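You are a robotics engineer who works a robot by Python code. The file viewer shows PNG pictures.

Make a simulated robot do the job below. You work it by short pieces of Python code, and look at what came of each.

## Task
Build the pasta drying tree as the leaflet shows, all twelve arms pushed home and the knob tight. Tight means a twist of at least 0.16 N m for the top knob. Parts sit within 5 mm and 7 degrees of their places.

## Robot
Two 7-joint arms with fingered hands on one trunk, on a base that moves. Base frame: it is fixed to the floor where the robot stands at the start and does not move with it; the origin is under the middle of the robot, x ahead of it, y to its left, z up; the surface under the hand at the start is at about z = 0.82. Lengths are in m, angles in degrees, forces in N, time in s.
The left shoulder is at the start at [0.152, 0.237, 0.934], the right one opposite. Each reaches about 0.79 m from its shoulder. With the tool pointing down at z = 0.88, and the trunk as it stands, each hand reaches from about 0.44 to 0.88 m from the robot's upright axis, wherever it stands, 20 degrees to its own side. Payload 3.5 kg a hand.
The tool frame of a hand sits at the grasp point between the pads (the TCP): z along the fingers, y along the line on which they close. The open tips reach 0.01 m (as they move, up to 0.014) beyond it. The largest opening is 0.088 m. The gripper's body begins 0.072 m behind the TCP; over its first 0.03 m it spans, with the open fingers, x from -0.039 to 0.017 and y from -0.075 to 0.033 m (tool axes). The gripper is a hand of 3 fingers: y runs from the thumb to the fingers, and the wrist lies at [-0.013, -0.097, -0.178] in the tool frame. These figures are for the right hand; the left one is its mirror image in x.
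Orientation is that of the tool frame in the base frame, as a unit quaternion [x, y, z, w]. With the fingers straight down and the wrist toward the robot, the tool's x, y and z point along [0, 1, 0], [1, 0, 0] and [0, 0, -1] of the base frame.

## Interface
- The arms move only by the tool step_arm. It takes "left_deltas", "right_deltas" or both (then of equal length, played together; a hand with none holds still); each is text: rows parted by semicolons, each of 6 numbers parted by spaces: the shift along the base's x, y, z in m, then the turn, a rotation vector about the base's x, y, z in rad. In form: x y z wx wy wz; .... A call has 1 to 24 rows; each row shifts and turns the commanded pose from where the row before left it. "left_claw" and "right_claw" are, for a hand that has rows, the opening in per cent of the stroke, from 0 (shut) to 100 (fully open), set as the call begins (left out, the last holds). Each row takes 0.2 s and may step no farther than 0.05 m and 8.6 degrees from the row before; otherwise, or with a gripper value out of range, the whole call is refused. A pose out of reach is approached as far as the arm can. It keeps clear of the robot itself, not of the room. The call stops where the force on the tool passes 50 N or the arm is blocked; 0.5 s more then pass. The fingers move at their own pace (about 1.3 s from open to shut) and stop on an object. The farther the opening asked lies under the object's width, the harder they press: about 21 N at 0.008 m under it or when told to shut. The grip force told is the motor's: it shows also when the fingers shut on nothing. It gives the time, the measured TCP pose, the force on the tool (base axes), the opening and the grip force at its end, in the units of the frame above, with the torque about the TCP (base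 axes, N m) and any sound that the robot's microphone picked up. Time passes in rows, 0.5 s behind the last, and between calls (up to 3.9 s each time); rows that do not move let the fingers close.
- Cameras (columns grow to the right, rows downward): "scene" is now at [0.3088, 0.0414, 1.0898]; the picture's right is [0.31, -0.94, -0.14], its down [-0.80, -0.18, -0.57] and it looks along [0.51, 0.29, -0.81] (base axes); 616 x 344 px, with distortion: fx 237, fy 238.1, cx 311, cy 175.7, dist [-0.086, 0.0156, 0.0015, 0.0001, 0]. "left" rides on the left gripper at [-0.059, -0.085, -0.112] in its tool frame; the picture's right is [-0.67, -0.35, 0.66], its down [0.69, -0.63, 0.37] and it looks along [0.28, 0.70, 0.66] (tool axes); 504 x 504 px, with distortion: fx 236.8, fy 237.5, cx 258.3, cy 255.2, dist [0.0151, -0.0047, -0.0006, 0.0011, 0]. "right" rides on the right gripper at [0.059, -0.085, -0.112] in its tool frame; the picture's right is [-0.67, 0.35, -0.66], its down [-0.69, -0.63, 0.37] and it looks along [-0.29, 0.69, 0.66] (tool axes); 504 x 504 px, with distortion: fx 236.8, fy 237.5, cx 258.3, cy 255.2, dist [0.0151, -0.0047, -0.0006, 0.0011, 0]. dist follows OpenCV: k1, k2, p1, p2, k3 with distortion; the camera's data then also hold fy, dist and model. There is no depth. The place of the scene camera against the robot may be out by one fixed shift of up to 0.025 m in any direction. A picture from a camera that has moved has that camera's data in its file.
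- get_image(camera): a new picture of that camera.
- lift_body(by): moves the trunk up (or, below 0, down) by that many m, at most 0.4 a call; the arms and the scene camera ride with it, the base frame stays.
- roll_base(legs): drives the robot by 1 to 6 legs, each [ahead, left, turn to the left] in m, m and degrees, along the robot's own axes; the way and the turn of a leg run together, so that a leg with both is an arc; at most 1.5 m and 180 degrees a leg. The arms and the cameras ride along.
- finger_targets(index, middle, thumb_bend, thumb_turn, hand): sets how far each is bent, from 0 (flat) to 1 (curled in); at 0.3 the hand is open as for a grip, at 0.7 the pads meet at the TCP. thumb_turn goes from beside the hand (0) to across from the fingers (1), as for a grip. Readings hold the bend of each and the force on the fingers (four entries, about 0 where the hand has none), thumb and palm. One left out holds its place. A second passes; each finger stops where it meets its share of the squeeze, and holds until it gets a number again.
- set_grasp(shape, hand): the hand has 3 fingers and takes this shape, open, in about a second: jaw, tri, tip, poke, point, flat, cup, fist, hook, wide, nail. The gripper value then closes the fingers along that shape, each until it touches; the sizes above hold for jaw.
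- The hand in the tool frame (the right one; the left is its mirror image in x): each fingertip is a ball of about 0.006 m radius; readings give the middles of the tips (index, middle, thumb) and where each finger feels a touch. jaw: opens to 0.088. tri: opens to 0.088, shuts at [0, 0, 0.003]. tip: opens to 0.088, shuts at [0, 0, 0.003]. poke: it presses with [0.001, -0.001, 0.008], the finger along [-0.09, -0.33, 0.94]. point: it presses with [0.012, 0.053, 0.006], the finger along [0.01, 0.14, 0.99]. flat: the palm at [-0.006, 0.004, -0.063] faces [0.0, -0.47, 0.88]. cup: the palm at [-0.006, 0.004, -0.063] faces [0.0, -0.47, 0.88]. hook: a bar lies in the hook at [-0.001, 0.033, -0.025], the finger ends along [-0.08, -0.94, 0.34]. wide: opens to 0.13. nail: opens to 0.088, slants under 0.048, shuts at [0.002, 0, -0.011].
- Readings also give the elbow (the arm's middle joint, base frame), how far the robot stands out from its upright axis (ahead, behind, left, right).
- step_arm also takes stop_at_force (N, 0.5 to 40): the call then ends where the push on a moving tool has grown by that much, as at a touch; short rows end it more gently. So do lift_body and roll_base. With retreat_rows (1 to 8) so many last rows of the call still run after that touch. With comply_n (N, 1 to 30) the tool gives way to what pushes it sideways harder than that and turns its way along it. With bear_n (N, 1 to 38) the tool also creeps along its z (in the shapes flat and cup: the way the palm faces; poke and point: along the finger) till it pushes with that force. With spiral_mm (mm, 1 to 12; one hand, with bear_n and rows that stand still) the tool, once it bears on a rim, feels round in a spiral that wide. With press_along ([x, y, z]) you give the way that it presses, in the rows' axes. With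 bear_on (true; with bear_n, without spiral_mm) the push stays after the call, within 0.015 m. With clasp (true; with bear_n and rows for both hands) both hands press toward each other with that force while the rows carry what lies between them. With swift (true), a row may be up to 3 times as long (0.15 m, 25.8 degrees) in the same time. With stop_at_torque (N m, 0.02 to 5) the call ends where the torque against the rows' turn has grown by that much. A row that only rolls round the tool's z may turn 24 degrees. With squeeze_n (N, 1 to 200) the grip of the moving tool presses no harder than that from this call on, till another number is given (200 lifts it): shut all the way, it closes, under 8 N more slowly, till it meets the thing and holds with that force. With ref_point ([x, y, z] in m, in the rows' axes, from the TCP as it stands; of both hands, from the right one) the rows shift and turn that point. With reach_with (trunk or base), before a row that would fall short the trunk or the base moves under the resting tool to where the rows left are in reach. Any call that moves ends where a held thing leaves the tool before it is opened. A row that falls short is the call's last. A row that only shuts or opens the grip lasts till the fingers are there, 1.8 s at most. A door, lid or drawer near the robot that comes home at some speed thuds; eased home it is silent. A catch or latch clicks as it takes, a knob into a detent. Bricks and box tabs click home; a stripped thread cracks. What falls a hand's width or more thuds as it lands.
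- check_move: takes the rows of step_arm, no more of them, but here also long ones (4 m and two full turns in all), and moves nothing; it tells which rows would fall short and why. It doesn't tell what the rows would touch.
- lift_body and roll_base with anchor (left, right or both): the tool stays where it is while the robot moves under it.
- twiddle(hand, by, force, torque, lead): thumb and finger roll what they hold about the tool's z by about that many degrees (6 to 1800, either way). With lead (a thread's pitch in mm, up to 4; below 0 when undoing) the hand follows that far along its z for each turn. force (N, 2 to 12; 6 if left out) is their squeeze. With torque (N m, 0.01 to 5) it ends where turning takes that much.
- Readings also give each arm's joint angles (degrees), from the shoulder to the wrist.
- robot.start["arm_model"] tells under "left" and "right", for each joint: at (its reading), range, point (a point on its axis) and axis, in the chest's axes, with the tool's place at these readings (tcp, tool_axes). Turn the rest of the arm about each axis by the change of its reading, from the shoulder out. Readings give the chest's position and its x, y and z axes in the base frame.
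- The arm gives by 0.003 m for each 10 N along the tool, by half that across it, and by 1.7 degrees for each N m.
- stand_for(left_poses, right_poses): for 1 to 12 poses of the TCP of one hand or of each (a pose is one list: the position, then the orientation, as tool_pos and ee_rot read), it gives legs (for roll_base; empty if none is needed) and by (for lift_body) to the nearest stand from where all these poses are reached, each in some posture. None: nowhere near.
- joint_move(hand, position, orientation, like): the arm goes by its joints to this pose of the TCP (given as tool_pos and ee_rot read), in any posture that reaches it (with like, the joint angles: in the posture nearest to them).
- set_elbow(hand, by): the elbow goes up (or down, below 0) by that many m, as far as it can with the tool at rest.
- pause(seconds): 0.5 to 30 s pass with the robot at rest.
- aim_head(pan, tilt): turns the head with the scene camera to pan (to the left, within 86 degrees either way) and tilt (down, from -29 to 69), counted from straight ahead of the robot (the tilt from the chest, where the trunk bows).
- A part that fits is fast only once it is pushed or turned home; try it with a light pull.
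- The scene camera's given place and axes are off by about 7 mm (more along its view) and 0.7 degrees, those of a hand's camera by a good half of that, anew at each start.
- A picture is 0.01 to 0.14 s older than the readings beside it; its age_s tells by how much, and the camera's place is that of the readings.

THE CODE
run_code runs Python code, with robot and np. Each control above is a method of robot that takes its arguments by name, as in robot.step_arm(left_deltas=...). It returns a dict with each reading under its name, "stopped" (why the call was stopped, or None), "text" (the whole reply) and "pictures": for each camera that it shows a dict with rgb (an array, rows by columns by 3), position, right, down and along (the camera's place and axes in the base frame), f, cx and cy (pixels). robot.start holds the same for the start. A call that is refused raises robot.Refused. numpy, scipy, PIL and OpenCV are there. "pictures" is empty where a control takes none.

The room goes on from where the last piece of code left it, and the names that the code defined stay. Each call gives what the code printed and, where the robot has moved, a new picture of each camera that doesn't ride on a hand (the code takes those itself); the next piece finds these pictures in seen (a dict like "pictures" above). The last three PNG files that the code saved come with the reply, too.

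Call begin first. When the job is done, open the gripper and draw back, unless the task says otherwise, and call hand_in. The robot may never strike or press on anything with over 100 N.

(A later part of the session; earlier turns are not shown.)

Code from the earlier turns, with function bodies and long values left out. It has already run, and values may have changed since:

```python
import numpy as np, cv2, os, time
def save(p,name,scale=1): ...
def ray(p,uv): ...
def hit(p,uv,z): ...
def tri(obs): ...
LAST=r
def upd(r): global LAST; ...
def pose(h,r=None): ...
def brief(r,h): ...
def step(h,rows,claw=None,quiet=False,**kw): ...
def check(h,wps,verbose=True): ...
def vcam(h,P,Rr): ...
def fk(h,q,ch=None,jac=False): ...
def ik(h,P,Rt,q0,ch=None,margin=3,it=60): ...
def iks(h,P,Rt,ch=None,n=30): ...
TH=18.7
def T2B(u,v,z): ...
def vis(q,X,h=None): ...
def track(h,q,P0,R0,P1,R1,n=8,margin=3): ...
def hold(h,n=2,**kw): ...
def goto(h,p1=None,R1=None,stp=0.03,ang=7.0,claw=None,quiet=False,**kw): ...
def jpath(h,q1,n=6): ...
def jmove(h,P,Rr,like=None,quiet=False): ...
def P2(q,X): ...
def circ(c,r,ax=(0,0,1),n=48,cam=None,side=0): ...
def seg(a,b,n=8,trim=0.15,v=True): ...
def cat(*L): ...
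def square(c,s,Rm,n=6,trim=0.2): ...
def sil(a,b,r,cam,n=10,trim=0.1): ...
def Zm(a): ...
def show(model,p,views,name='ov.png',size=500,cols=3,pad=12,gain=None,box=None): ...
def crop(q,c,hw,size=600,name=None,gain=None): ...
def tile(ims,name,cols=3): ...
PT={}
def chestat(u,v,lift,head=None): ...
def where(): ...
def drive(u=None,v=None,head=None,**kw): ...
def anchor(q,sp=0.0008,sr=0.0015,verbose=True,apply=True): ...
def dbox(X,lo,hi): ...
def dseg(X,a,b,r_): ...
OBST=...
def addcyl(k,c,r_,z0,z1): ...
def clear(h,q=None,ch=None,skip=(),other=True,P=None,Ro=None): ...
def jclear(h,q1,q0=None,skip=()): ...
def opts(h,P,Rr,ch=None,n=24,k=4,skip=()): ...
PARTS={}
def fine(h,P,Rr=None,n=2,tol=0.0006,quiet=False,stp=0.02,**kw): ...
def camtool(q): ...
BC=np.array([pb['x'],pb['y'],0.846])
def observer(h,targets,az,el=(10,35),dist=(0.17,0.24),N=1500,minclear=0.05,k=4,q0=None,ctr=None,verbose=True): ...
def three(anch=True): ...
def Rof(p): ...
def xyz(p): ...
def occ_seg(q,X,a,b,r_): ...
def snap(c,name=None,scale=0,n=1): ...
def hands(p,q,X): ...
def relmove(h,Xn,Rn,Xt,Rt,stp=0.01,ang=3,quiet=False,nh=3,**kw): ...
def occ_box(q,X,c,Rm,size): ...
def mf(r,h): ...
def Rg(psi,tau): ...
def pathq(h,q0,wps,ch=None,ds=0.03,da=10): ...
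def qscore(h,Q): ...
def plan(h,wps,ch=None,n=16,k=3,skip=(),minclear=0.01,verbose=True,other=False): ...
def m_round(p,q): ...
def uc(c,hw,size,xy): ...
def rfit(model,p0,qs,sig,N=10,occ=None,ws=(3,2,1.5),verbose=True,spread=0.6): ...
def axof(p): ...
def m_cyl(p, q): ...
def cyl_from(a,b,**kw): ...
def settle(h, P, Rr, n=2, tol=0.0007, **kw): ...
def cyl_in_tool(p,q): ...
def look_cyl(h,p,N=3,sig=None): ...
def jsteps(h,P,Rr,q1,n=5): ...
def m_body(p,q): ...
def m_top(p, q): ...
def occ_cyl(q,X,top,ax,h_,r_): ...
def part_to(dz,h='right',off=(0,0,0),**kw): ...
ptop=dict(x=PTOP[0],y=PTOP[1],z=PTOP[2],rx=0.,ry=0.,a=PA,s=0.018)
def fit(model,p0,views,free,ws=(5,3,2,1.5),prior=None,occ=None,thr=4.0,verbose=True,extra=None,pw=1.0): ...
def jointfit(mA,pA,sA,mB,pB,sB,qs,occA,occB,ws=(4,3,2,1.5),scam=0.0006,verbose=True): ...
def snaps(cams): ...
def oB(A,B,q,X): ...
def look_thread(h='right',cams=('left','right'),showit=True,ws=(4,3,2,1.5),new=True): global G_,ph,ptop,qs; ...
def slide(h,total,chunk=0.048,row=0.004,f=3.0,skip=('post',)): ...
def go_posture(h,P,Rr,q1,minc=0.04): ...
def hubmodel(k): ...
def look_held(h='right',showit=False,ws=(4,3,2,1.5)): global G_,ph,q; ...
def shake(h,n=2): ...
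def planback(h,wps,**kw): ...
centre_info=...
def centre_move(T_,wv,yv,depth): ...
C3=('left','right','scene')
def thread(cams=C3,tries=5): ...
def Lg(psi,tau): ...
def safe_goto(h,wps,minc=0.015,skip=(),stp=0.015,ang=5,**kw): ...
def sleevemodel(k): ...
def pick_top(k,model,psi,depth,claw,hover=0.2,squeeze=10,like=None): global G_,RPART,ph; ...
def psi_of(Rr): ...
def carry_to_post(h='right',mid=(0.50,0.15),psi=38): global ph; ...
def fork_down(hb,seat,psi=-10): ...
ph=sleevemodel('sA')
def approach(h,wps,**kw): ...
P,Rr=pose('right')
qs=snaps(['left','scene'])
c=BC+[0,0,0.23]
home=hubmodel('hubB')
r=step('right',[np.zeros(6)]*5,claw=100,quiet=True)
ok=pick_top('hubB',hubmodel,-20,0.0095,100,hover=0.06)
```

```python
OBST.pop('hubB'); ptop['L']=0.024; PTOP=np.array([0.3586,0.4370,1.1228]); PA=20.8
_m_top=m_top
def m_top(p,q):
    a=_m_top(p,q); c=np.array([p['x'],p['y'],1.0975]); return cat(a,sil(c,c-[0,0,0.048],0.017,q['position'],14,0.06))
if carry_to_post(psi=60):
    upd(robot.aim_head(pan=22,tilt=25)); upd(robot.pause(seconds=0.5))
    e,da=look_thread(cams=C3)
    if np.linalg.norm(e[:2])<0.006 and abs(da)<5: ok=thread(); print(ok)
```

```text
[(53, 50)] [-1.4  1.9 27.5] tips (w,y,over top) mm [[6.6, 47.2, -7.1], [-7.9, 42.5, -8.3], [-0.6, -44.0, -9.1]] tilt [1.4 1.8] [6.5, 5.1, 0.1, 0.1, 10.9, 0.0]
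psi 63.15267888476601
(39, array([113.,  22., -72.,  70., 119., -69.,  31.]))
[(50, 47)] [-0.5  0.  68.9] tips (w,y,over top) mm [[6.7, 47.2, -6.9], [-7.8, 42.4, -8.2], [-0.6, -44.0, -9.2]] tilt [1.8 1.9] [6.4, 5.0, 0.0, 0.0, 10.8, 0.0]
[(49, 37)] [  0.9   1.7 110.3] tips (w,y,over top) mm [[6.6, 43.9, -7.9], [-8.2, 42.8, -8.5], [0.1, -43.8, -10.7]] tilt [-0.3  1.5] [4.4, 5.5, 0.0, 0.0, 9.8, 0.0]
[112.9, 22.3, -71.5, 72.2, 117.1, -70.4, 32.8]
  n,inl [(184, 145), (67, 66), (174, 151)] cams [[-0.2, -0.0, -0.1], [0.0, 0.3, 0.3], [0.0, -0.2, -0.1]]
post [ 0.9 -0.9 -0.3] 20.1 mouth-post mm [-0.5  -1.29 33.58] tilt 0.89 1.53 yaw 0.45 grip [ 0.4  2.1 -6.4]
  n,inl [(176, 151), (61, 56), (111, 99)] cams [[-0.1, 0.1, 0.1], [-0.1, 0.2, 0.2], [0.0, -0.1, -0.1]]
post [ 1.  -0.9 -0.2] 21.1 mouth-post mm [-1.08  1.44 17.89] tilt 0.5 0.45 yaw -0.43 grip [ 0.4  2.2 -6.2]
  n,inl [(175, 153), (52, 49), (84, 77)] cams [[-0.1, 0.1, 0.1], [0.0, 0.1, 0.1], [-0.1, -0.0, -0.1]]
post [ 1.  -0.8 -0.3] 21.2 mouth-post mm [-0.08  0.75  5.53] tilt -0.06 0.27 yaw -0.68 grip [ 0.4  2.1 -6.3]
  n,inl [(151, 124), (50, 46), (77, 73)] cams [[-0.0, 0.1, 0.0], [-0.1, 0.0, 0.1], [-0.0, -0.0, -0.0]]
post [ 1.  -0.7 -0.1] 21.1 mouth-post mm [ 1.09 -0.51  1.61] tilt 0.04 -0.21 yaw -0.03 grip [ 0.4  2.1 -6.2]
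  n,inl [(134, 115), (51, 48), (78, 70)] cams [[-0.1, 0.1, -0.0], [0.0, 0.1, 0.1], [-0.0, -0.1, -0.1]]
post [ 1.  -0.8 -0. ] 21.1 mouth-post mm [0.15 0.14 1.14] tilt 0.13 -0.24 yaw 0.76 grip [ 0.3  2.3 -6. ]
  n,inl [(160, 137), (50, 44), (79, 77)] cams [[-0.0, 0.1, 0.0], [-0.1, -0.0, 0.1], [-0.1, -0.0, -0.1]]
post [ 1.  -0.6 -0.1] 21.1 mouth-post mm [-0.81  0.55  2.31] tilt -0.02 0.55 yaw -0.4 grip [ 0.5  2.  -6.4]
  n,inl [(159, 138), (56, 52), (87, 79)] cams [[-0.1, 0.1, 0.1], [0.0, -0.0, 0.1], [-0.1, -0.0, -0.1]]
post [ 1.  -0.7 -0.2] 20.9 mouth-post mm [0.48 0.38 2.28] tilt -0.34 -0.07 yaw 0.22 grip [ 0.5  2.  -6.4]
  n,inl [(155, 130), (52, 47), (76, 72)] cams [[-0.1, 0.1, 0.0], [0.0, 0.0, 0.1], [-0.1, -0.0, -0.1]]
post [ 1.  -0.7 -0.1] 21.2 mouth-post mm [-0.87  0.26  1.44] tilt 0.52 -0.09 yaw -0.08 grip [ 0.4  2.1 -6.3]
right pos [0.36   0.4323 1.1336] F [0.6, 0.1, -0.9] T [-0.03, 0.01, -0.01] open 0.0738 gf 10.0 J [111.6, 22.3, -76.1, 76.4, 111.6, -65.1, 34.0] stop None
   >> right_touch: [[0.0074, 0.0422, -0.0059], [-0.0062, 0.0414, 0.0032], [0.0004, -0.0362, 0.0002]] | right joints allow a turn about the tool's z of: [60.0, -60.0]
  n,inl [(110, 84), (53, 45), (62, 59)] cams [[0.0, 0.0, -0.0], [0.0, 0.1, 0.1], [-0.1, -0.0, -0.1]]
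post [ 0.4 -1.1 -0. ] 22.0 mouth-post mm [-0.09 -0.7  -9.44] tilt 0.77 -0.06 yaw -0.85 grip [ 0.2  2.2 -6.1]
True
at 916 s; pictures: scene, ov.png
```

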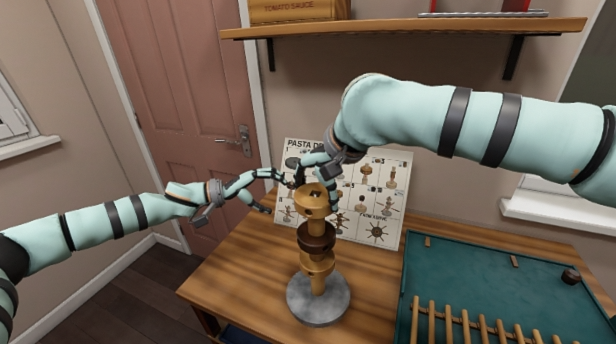

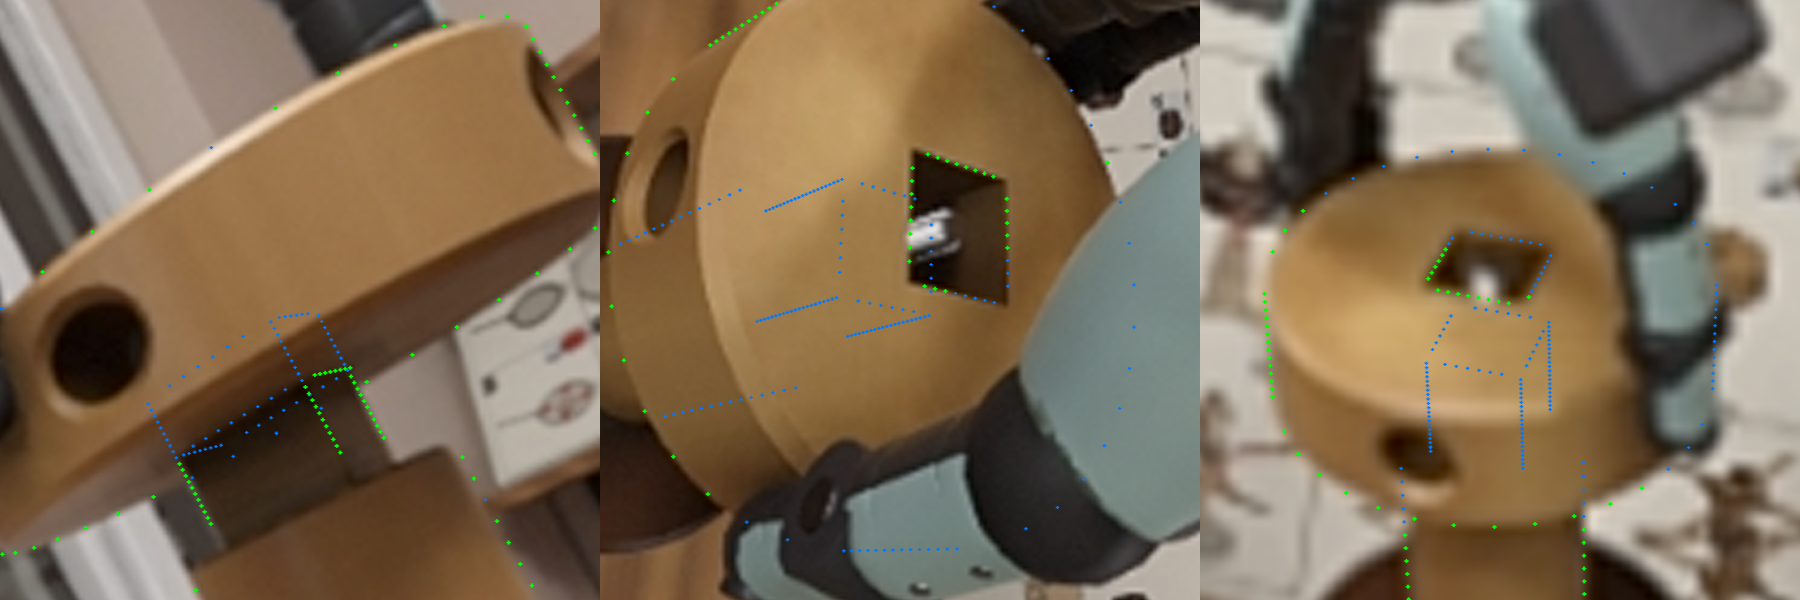

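```python
import inspect
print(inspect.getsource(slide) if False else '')
r=slide('right',0.022,row=0.002,f=2.5)
print(pose('right'))
print(LAST.keys() if hasattr(LAST,'keys') else type(LAST))
```

```text
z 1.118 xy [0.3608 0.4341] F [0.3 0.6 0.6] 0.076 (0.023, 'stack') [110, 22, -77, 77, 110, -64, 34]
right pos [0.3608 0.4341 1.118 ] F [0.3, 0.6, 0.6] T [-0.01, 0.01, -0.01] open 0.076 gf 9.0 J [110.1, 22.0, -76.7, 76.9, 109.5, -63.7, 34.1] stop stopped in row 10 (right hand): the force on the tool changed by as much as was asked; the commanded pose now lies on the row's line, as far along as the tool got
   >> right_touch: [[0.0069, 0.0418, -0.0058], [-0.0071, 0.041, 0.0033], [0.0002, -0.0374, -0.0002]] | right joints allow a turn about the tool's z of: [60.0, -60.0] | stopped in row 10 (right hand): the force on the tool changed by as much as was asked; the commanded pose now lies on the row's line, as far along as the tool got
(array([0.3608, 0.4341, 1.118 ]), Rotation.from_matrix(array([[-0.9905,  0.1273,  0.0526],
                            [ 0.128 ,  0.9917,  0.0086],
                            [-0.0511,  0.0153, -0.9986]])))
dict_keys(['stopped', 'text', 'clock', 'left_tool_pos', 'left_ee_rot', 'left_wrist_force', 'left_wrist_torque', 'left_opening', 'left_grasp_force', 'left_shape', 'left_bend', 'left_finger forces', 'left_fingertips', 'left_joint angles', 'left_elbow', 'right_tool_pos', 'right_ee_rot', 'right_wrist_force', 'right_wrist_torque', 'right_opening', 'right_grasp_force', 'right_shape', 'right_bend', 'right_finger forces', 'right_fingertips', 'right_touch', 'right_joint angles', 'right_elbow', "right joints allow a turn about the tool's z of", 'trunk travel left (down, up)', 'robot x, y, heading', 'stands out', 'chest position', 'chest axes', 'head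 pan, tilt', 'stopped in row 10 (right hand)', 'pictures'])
at 919 s; pictures: scene
```

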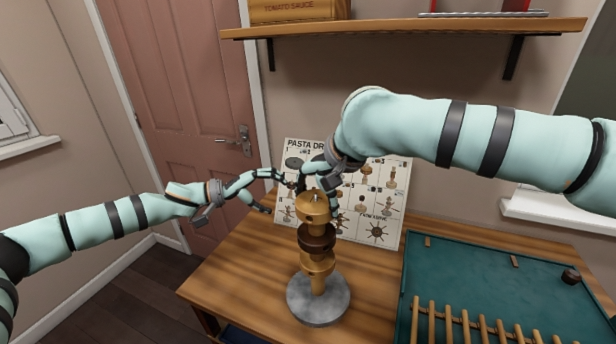

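```python
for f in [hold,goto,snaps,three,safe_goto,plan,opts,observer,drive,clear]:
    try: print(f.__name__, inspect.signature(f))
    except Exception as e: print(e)
r=step('right',[[0,0,0,0,0,0]]*4,claw=100)
P,R=pose('right')
r=goto('right',P+[0,0,0.085],R,stp=0.01,stop_at_force=6)
q=snap('left')
save(q['rgb'],'a.png') if False else None
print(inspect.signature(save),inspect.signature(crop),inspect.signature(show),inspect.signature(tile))
from PIL import Image
Image.fromarray(q['rgb']).resize((1008,1008),Image.LANCZOS).save('a.png')
```

```text
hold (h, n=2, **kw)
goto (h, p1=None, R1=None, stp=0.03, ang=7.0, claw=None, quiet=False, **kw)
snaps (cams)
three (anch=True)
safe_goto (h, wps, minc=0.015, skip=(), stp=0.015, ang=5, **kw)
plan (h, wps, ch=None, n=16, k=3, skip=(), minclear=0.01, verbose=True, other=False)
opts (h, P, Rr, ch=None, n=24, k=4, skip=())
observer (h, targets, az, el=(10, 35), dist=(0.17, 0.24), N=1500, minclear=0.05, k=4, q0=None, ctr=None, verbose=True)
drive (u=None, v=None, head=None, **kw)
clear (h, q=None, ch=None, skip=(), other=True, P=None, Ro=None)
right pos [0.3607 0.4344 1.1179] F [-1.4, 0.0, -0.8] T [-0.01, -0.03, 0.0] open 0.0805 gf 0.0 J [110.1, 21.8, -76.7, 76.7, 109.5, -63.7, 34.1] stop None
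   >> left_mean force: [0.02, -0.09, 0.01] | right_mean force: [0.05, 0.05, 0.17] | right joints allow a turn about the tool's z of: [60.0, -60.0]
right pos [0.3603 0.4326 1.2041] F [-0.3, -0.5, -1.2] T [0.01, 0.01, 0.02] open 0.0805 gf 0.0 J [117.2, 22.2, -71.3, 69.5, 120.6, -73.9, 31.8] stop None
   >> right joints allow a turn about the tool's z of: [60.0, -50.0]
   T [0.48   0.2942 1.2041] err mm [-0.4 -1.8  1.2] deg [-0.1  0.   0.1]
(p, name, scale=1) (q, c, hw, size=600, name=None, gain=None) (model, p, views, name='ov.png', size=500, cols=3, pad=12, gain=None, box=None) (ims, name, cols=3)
at 928 s; pictures: scene, a.png
```

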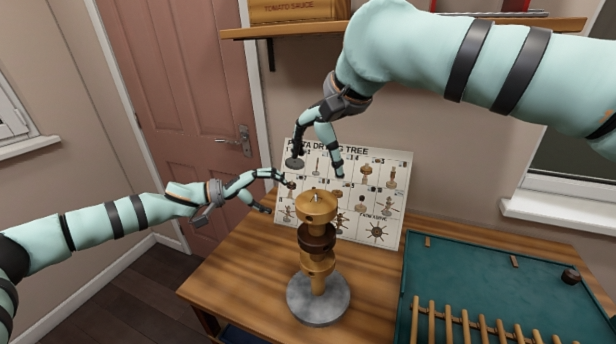

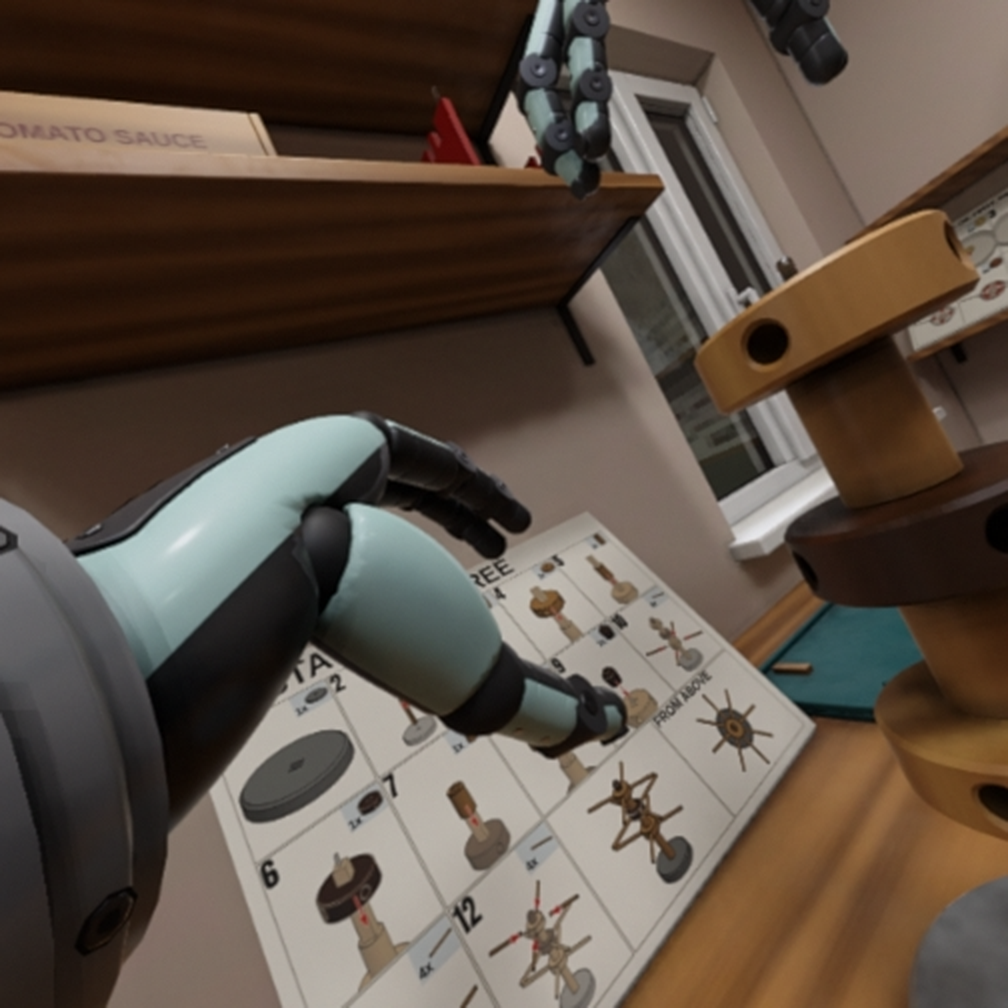

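```python
qs=three()
print(type(qs), len(qs))
ql=qs if isinstance(qs,list) else list(qs.values())
ims=[]
for q in ql:
    print({k:(v if k!='rgb' else None) for k,v in q.items() if k in('name','cam','position','f')})
c0=np.array([0.359,0.4365,1.125])
try:
    for q in ql:
        uv=P2(q,c0)
        print(uv)
except Exception as e: print('err',e)
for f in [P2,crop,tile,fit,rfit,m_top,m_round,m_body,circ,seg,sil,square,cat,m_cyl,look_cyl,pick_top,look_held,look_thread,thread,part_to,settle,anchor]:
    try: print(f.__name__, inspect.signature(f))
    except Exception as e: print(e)
print(PARTS); print(PT); print(ptop)
```

```text
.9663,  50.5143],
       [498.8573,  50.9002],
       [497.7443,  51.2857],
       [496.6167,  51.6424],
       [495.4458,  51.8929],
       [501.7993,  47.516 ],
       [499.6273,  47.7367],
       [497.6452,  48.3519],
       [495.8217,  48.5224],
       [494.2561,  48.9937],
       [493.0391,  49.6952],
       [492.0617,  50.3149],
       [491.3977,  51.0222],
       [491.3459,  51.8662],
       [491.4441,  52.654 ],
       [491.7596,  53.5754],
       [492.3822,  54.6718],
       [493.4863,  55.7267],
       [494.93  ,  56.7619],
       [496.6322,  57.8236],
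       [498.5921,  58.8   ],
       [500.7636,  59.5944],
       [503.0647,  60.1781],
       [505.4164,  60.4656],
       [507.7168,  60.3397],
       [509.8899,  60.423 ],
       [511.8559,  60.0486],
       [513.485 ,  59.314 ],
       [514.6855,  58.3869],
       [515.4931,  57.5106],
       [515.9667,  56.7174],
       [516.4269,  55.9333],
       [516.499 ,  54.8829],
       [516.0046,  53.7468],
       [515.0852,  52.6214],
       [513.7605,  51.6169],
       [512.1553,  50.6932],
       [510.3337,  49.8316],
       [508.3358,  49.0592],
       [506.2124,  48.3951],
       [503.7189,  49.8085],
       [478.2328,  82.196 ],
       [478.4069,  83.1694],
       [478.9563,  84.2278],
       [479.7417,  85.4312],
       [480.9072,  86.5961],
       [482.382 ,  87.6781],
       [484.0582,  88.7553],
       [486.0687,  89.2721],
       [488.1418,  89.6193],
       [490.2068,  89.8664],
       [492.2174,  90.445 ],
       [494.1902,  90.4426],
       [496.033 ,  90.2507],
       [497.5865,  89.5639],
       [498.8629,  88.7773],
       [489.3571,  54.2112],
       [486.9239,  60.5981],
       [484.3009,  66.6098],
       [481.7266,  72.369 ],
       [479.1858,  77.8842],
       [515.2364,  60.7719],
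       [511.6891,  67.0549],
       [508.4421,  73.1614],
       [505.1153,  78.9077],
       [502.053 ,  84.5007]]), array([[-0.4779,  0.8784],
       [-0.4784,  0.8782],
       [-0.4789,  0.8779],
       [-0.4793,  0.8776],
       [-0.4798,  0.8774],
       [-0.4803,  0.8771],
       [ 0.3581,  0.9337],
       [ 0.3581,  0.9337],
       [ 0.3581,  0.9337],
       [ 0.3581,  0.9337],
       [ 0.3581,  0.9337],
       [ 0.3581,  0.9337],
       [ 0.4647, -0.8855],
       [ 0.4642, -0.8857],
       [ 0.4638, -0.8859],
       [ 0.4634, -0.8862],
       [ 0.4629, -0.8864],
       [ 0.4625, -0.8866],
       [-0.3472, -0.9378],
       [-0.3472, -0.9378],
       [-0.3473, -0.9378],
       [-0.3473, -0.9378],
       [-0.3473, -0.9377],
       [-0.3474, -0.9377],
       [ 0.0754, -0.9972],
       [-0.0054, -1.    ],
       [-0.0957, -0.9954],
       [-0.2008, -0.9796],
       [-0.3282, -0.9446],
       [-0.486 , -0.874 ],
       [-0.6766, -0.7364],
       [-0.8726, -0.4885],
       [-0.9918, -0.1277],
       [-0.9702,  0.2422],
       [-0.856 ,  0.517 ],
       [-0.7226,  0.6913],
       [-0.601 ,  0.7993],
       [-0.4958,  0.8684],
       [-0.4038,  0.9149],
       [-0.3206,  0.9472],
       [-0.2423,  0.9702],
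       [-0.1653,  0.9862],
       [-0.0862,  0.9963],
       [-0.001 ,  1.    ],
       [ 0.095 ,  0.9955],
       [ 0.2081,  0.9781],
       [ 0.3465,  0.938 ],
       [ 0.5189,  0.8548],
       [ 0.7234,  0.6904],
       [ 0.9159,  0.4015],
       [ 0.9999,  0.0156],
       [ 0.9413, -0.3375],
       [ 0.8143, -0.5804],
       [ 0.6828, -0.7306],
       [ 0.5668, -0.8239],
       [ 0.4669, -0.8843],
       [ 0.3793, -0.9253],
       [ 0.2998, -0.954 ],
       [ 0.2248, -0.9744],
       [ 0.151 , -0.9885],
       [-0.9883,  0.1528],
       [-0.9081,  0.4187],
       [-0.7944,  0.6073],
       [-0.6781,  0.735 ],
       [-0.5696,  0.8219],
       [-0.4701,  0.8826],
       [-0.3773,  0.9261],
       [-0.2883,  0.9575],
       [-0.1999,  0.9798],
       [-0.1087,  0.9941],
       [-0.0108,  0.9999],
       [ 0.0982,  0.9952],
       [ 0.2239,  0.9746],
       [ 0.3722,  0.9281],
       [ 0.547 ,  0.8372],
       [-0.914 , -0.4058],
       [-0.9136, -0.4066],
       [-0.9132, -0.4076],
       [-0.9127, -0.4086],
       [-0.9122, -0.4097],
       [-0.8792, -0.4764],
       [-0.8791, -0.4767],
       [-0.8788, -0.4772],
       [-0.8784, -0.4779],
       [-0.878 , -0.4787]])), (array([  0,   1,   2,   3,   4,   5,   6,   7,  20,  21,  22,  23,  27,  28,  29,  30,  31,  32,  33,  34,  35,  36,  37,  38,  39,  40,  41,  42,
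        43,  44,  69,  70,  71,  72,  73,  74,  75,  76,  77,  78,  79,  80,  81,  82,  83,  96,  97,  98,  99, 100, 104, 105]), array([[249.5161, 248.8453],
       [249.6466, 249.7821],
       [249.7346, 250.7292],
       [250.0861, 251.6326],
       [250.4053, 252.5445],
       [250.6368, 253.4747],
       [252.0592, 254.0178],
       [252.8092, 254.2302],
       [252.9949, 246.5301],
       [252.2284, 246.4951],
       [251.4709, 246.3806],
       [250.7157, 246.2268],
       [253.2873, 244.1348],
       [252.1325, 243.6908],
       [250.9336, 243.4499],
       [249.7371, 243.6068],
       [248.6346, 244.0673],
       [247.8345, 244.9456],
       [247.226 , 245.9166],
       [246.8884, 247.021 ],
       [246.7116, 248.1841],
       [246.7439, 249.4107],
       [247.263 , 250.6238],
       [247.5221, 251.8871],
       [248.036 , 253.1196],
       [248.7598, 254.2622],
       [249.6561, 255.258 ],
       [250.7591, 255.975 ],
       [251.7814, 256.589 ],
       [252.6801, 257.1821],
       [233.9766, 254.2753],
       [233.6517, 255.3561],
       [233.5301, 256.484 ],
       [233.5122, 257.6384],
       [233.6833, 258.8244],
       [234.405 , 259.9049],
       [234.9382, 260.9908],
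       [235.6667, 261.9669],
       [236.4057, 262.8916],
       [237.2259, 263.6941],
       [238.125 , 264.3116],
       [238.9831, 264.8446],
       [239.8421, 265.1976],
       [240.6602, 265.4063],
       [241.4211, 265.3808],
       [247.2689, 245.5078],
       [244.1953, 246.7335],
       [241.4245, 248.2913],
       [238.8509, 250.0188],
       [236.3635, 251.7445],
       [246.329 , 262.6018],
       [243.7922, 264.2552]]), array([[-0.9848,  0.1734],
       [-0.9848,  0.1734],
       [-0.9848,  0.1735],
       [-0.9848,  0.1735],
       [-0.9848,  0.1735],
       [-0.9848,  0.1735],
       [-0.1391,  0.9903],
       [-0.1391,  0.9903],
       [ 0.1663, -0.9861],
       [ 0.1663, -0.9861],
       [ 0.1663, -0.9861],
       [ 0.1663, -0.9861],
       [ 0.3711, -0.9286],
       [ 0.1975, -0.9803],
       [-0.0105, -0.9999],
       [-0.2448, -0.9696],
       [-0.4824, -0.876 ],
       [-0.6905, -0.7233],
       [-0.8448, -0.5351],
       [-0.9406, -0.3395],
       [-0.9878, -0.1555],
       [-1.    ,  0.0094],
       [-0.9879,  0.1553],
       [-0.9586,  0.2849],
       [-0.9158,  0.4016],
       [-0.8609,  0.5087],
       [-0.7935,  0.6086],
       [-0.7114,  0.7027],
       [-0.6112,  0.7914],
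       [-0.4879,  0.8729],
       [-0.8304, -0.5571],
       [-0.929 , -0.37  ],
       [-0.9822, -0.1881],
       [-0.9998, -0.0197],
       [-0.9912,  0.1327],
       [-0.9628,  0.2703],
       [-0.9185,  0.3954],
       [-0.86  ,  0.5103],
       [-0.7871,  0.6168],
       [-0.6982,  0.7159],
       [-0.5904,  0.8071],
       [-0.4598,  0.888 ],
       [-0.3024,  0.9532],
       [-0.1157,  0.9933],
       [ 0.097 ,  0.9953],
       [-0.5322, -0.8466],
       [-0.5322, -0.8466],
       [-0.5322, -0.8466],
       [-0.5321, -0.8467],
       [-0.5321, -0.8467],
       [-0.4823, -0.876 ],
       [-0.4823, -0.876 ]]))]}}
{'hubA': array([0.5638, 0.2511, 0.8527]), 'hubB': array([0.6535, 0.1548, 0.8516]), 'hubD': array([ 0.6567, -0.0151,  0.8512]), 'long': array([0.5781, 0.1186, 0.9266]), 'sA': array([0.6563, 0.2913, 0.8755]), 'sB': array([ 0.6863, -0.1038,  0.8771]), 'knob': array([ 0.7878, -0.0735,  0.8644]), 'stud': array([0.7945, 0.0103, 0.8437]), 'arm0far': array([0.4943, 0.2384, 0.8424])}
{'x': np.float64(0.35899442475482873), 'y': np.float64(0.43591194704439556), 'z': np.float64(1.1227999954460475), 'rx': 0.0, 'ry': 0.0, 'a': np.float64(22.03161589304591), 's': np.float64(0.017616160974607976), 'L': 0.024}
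at 931 s; pictures: none, as the robot has not moved
```

```python
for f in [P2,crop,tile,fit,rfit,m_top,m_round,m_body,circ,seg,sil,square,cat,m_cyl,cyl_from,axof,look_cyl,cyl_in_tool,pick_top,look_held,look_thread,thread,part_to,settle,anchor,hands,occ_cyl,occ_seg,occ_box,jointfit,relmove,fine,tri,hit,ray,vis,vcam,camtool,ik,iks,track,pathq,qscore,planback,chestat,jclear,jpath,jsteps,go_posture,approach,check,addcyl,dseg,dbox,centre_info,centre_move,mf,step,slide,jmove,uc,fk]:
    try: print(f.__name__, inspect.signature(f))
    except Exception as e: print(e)
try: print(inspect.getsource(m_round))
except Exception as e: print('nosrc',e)
print(type(qs),[list(q.keys()) for q in ql][0])
print({k:{kk:(round(float(vv),4) if np.isscalar(vv) and not isinstance(vv,str) else '..') for kk,vv in v.items()} for k,v in PARTS.items() if isinstance(v,dict)})
print(list(OBST.keys()))
```

```text
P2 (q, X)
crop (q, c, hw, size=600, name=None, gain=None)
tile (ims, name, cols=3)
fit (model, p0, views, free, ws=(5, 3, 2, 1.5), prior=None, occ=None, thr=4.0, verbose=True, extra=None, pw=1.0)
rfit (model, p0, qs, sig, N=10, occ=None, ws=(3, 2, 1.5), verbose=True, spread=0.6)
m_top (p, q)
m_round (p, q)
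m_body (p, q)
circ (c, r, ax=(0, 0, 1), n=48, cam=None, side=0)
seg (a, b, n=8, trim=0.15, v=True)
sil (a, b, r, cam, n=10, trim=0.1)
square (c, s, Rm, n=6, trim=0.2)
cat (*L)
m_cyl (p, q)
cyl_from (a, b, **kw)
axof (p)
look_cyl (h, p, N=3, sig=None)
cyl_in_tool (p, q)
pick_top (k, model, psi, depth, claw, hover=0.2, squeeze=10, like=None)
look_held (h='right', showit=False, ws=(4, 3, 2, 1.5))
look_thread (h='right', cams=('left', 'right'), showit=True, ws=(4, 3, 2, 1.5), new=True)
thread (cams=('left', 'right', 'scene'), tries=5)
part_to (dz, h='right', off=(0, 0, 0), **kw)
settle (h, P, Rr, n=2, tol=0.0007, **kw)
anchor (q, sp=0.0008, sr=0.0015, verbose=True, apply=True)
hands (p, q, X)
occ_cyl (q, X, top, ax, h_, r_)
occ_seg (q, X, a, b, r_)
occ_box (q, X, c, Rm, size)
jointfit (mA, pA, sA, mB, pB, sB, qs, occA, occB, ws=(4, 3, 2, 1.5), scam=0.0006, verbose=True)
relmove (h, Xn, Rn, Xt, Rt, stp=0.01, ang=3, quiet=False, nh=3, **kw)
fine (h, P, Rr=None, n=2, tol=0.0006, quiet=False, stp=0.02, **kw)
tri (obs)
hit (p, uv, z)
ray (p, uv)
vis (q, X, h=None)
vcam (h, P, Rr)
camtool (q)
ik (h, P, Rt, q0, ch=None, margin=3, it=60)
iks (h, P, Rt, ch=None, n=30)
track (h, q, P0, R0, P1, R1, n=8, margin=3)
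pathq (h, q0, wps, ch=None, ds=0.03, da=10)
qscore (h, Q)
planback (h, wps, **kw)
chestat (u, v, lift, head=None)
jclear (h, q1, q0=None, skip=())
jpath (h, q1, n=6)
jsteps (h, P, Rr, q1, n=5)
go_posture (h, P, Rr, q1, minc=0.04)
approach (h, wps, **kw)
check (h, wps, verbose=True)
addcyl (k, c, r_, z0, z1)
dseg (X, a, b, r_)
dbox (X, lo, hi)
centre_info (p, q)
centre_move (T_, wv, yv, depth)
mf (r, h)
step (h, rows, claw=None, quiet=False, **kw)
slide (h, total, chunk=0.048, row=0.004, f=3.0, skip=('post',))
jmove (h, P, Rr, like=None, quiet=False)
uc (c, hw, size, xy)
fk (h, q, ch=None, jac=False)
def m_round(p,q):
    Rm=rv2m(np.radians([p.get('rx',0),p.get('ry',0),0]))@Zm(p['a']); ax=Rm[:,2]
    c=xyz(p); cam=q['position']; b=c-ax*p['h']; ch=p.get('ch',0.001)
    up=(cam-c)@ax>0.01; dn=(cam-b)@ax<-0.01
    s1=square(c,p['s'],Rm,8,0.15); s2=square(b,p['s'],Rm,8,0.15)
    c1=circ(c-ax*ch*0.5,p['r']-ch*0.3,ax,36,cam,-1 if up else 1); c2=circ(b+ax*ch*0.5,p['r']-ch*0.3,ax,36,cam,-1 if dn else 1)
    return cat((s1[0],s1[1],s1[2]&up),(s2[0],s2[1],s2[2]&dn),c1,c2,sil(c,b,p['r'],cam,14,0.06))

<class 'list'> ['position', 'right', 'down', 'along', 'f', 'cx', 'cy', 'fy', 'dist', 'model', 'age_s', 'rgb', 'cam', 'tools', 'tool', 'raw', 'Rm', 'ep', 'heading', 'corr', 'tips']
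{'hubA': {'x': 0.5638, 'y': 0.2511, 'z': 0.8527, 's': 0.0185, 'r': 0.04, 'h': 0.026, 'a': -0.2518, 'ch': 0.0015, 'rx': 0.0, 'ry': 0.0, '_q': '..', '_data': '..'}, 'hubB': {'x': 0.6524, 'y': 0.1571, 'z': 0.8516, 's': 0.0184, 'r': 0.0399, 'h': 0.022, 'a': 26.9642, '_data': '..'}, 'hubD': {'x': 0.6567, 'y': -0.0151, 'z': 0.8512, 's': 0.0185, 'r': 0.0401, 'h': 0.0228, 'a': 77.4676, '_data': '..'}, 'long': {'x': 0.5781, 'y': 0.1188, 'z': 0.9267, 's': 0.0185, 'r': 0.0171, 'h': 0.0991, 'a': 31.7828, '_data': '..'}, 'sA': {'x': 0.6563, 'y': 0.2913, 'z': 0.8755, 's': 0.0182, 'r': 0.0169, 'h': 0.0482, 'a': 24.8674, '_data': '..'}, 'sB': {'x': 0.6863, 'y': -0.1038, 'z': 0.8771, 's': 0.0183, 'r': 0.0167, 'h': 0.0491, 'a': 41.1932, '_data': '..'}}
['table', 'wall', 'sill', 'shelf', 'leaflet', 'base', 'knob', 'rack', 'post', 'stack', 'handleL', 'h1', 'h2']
at 931 s; pictures: none, as the robot has not moved
```

```python
ims=[crop(q,c0,70 if q['cam']!='scene' else 35,500) for q in ql]
tile(ims,'a.png')
print([q['cam'] for q in ql],[q.get('anch') for q in ql])
pT=dict(x=0.3595,y=0.4355,z=1.124,s=0.0185,r=0.04,h=0.026,a=22,ch=0.0015,rx=0,ry=0)
pT=rfit(m_round,pT,ql,dict(x=.002,y=.002,z=.001,a=2),occ=hands,N=5)
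show(m_round,pT,ql,'b.png')
Image.fromarray([q for q in ql if q['cam']=='right'][0]['rgb']).resize((1008,1008),Image.LANCZOS).save('c.png')
```

```text
['left', 'right', 'scene'] [None, None, None]
{'x': 0.3607, 'y': 0.4352, 'z': 1.124, 'a': 21.401}
   n,inl [(55, 38), (81, 58), (90, 77)] med [0.26, 0.39, 0.35]
at 931 s; pictures: a.png, b.png, c.png
```

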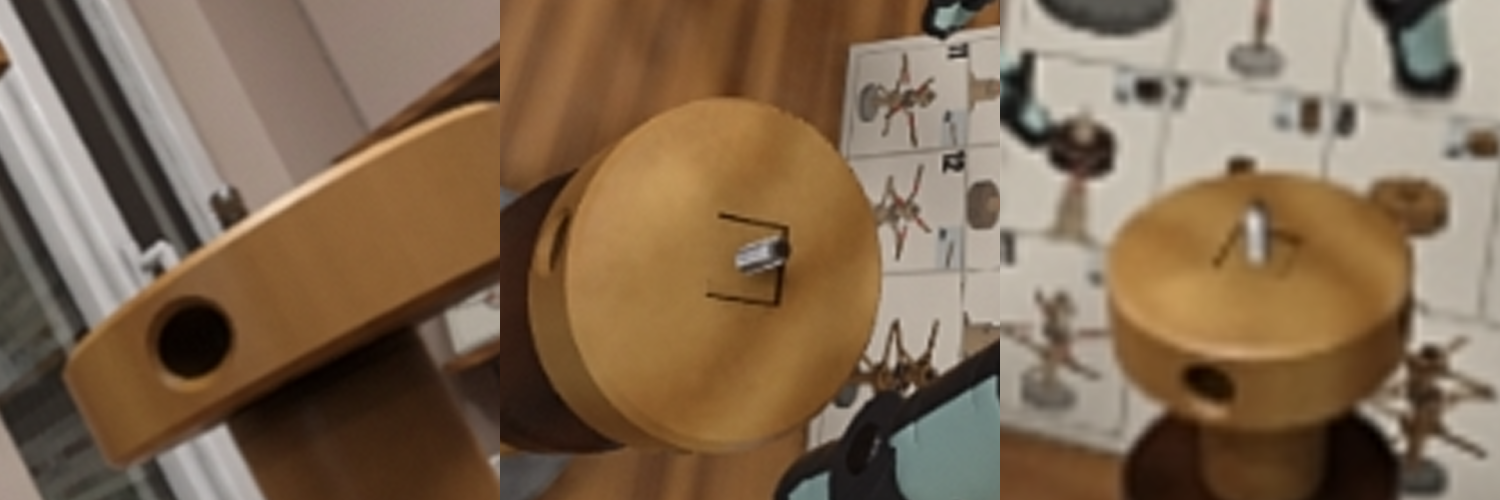

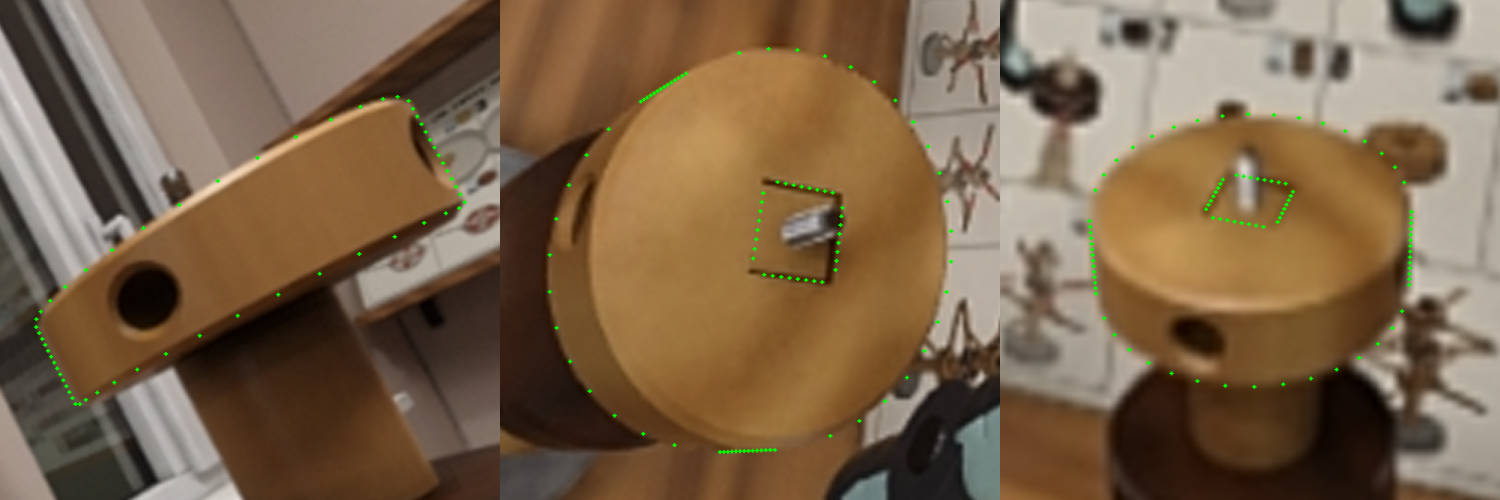

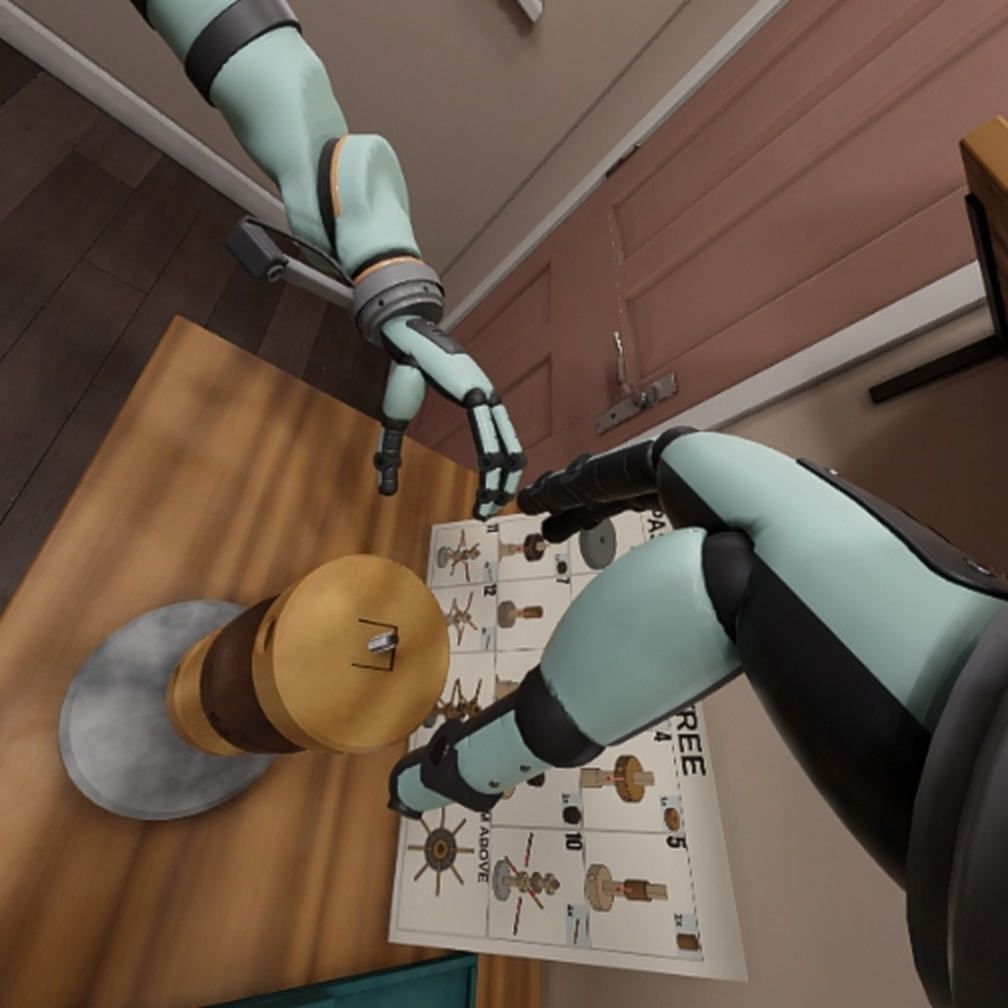

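```python
TC=np.array([0.3605,0.4355])
addcyl('h3',TC,0.04,1.098,1.124); addcyl('stack',TC,0.017,0.846,1.124); addcyl('post',TC,0.004,1.12,1.14)
print(LAST['trunk travel left (down, up)'],LAST['robot x, y, heading'])
K0=np.array([0.7878,-0.0735,0.864])
for lift in (0.215,0.15,0.1,0.05):
  for v in (0.129,):
    ch=chestat(0,v,lift)
    for psi in (-40,-20,0,20):
        print(lift,v,psi,end=' ')
        plan('right',[(K0+[0,0,0.12],Rg(psi,0)),(K0+[0,0,-0.015],Rg(psi,0))],ch=ch,k=1,skip=('knob','table'),n=10)
```

```text
[-0.266, 0.189] [-0.0416, 0.122, 18.8]
0.215 0.129 -40     none
0.215 0.129 -20     none
0.215 0.129 0     none
0.215 0.129 20     none
0.15 0.129 -40     9 [100, 55, -93, 36, 102, -71, 68] -> [87, 47, -95, 29, 97, -56, 67] (0.106, 'sill') 
0.15 0.129 -20     12 [96, 59, -85, 38, 106, -64, 41] -> [84, 51, -86, 32, 102, -48, 37] (0.097, 'sill') 
0.15 0.129 0     -9 [93, 56, -74, 27, 119, -66, 7] -> [82, 44, -70, 11, 121, -53, -10] (0.093, 'sill') 
0.15 0.129 20     none
0.1 0.129 -40     28 [113, 18, 98, 48, -67, -75, 18] -> [100, 12, 101, 52, -62, -62, 12] (0.105, 'sill') 
0.1 0.129 -20     29 [108, 68, -89, 49, 109, -70, 47] -> [95, 66, -92, 53, 100, -52, 50] (0.097, 'sill') 
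0.1 0.129 0     21 [113, 28, 104, 41, -43, -86, -23] -> [100, 22, 107, 46, -36, -75, -35] (0.093, 'sill') 
0.1 0.129 20     none
0.05 0.129 -40     33 [121, 70, -91, 53, 105, -89, 76] -> [108, 72, -94, 63, 95, -72, 84] (0.105, 'sill') 
0.05 0.129 -20     34 [116, 74, -82, 54, 108, -82, 51] -> [102, 75, -85, 64, 98, -62, 55] (0.097, 'sill') 
0.05 0.129 0     27 [116, 28, 84, 47, 94, 103, 102] -> [104, 19, 91, 58, 105, 93, 97] (0.073, 'rack') 
0.05 0.129 20     7 [112, 41, 66, 27, 10, -112, -16] -> [95, 30, 71, 45, 15, -109, -26] (0.048, 'rack')
at 931 s; pictures: none, as the robot has not moved
```

```python
ok=safe_goto('right',[(T2B(0.52,0.10,1.20),Rg(30,0)),(T2B(0.62,-0.2,1.15),Rg(-15,0))],minc=0.02,stp=0.03)
print(ok,LAST['right_joint angles'])
for lift in (0.18,0.14,0.1,0.08):
    print(lift,clear('left',LAST['left_joint angles'],chestat(0,0.129,lift)),clear('right',LAST['right_joint angles'],chestat(0,0.129,lift)))
```

```text
path 43 (0.06, 'post') [108, 71, -93, 80, 105, -76, 72]
True [108.6, 71.7, -93.6, 81.8, 104.5, -76.3, 73.5]
0.18 (0.085, 'h2') (0.153, 'shelf')
0.14 (0.067, 'table') (0.149, 'knob')
0.1 (-0.008, 'table') (0.076, 'table')
0.08 (-0.045, 'table') (0.033, 'table')
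at 937 s; pictures: scene
```

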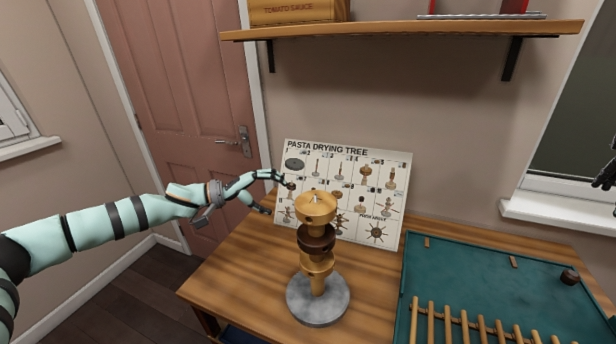

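```python
for lift in (0.215,0.18,0.14,0.1,0.08):
    ch=chestat(0,0.129,lift); print(lift,np.round(ch[0],3) if isinstance(ch,tuple) else ch)
    for h in ('left','right'):
        P,Rr=pose(h); q,e=ik(h,P,Rr,np.array(LAST[h+'_joint angles']),ch); print('  ',h,q.round().astype(int).tolist(),round(e,4),clear(h,q,ch))
```

```text
0.215 [-0.041  0.122  1.19 ]
   left [35, 81, -40, 94, 0, 38, 78] 0.0 (0.081, 'h3')
   right [108, 71, -94, 81, 105, -76, 72] 0.0001 (0.145, 'shelf')
0.18 [-0.026  0.127  1.15 ]
   left [35, 89, -35, 100, 4, 36, 81] 0.0001 (0.081, 'h3')
   right [115, 74, -92, 82, 109, -83, 73] 0.0002 (0.145, 'shelf')
0.14 [-0.008  0.133  1.105]
   left [34, 97, -27, 105, 10, 35, 83] 0.0001 (0.081, 'h3')
   right [124, 77, -90, 82, 114, -91, 74] 0.0 (0.145, 'shelf')
0.1 [0.009 0.139 1.06 ]
   left [24, 110, -15, 107, 24, 39, 77] 0.0001 (0.081, 'h3')
   right [132, 78, -88, 80, 119, -100, 75] 0.0 (0.145, 'shelf')
0.08 [0.018 0.142 1.037]
   left [28, 120, -21, 109, 35, 45, 69] 0.0 (0.081, 'h3')
   right [136, 78, -87, 78, 122, -105, 76] 0.0 (0.145, 'shelf')
at 937 s; pictures: none, as the robot has not moved
```

```python
r=upd(robot.lift_body(by=-0.115,anchor='both')); brief(r,'left'); brief(r,'right'); print(r['chest position'],r['trunk travel left (down, up)'])
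Rk=Rg(-20,0)
ok=safe_goto('right',[(K0+[-0.02,0,0.16],Rk),(K0+[0,0,0.07],Rk)],minc=0.02,stp=0.025)
hold('right',3)
qk1=snap('right'); qk1['usemask']=False
upd(robot.aim_head(pan=-25,tilt=25)); qs_=snap('scene')
tile([crop(qk1,K0-[0,0,0.015],55,600,gain=0.6),crop(qs_,K0-[0,0,0.015],25,600,gain=0.6)],'a.png',2)
Image.fromarray(qk1['rgb']).resize((1008,1008),Image.LANCZOS).save('b.png')
```

```text
left pos [0.3703 0.5659 1.0735] F [0.3, -0.7, 0.3] T [0.03, -0.03, 0.03] open 0.0612 gf 0.1 J [31.2, 107.8, -22.2, 107.1, 20.7, 37.9, 79.4] stop None
right pos [0.6508 0.0077 1.1519] F [0.6, -0.6, 0.6] T [0.02, -0.01, -0.03] open 0.0805 gf 0.0 J [131.4, 77.1, -90.2, 79.4, 119.0, -97.9, 74.5] stop None
[0.0031, 0.136, 1.0675] [-0.151, 0.304]
path 29 (0.066, 'knob') [101, 66, -90, 49, 106, -62, 47]
at 949 s; pictures: scene, a.png, b.png
```

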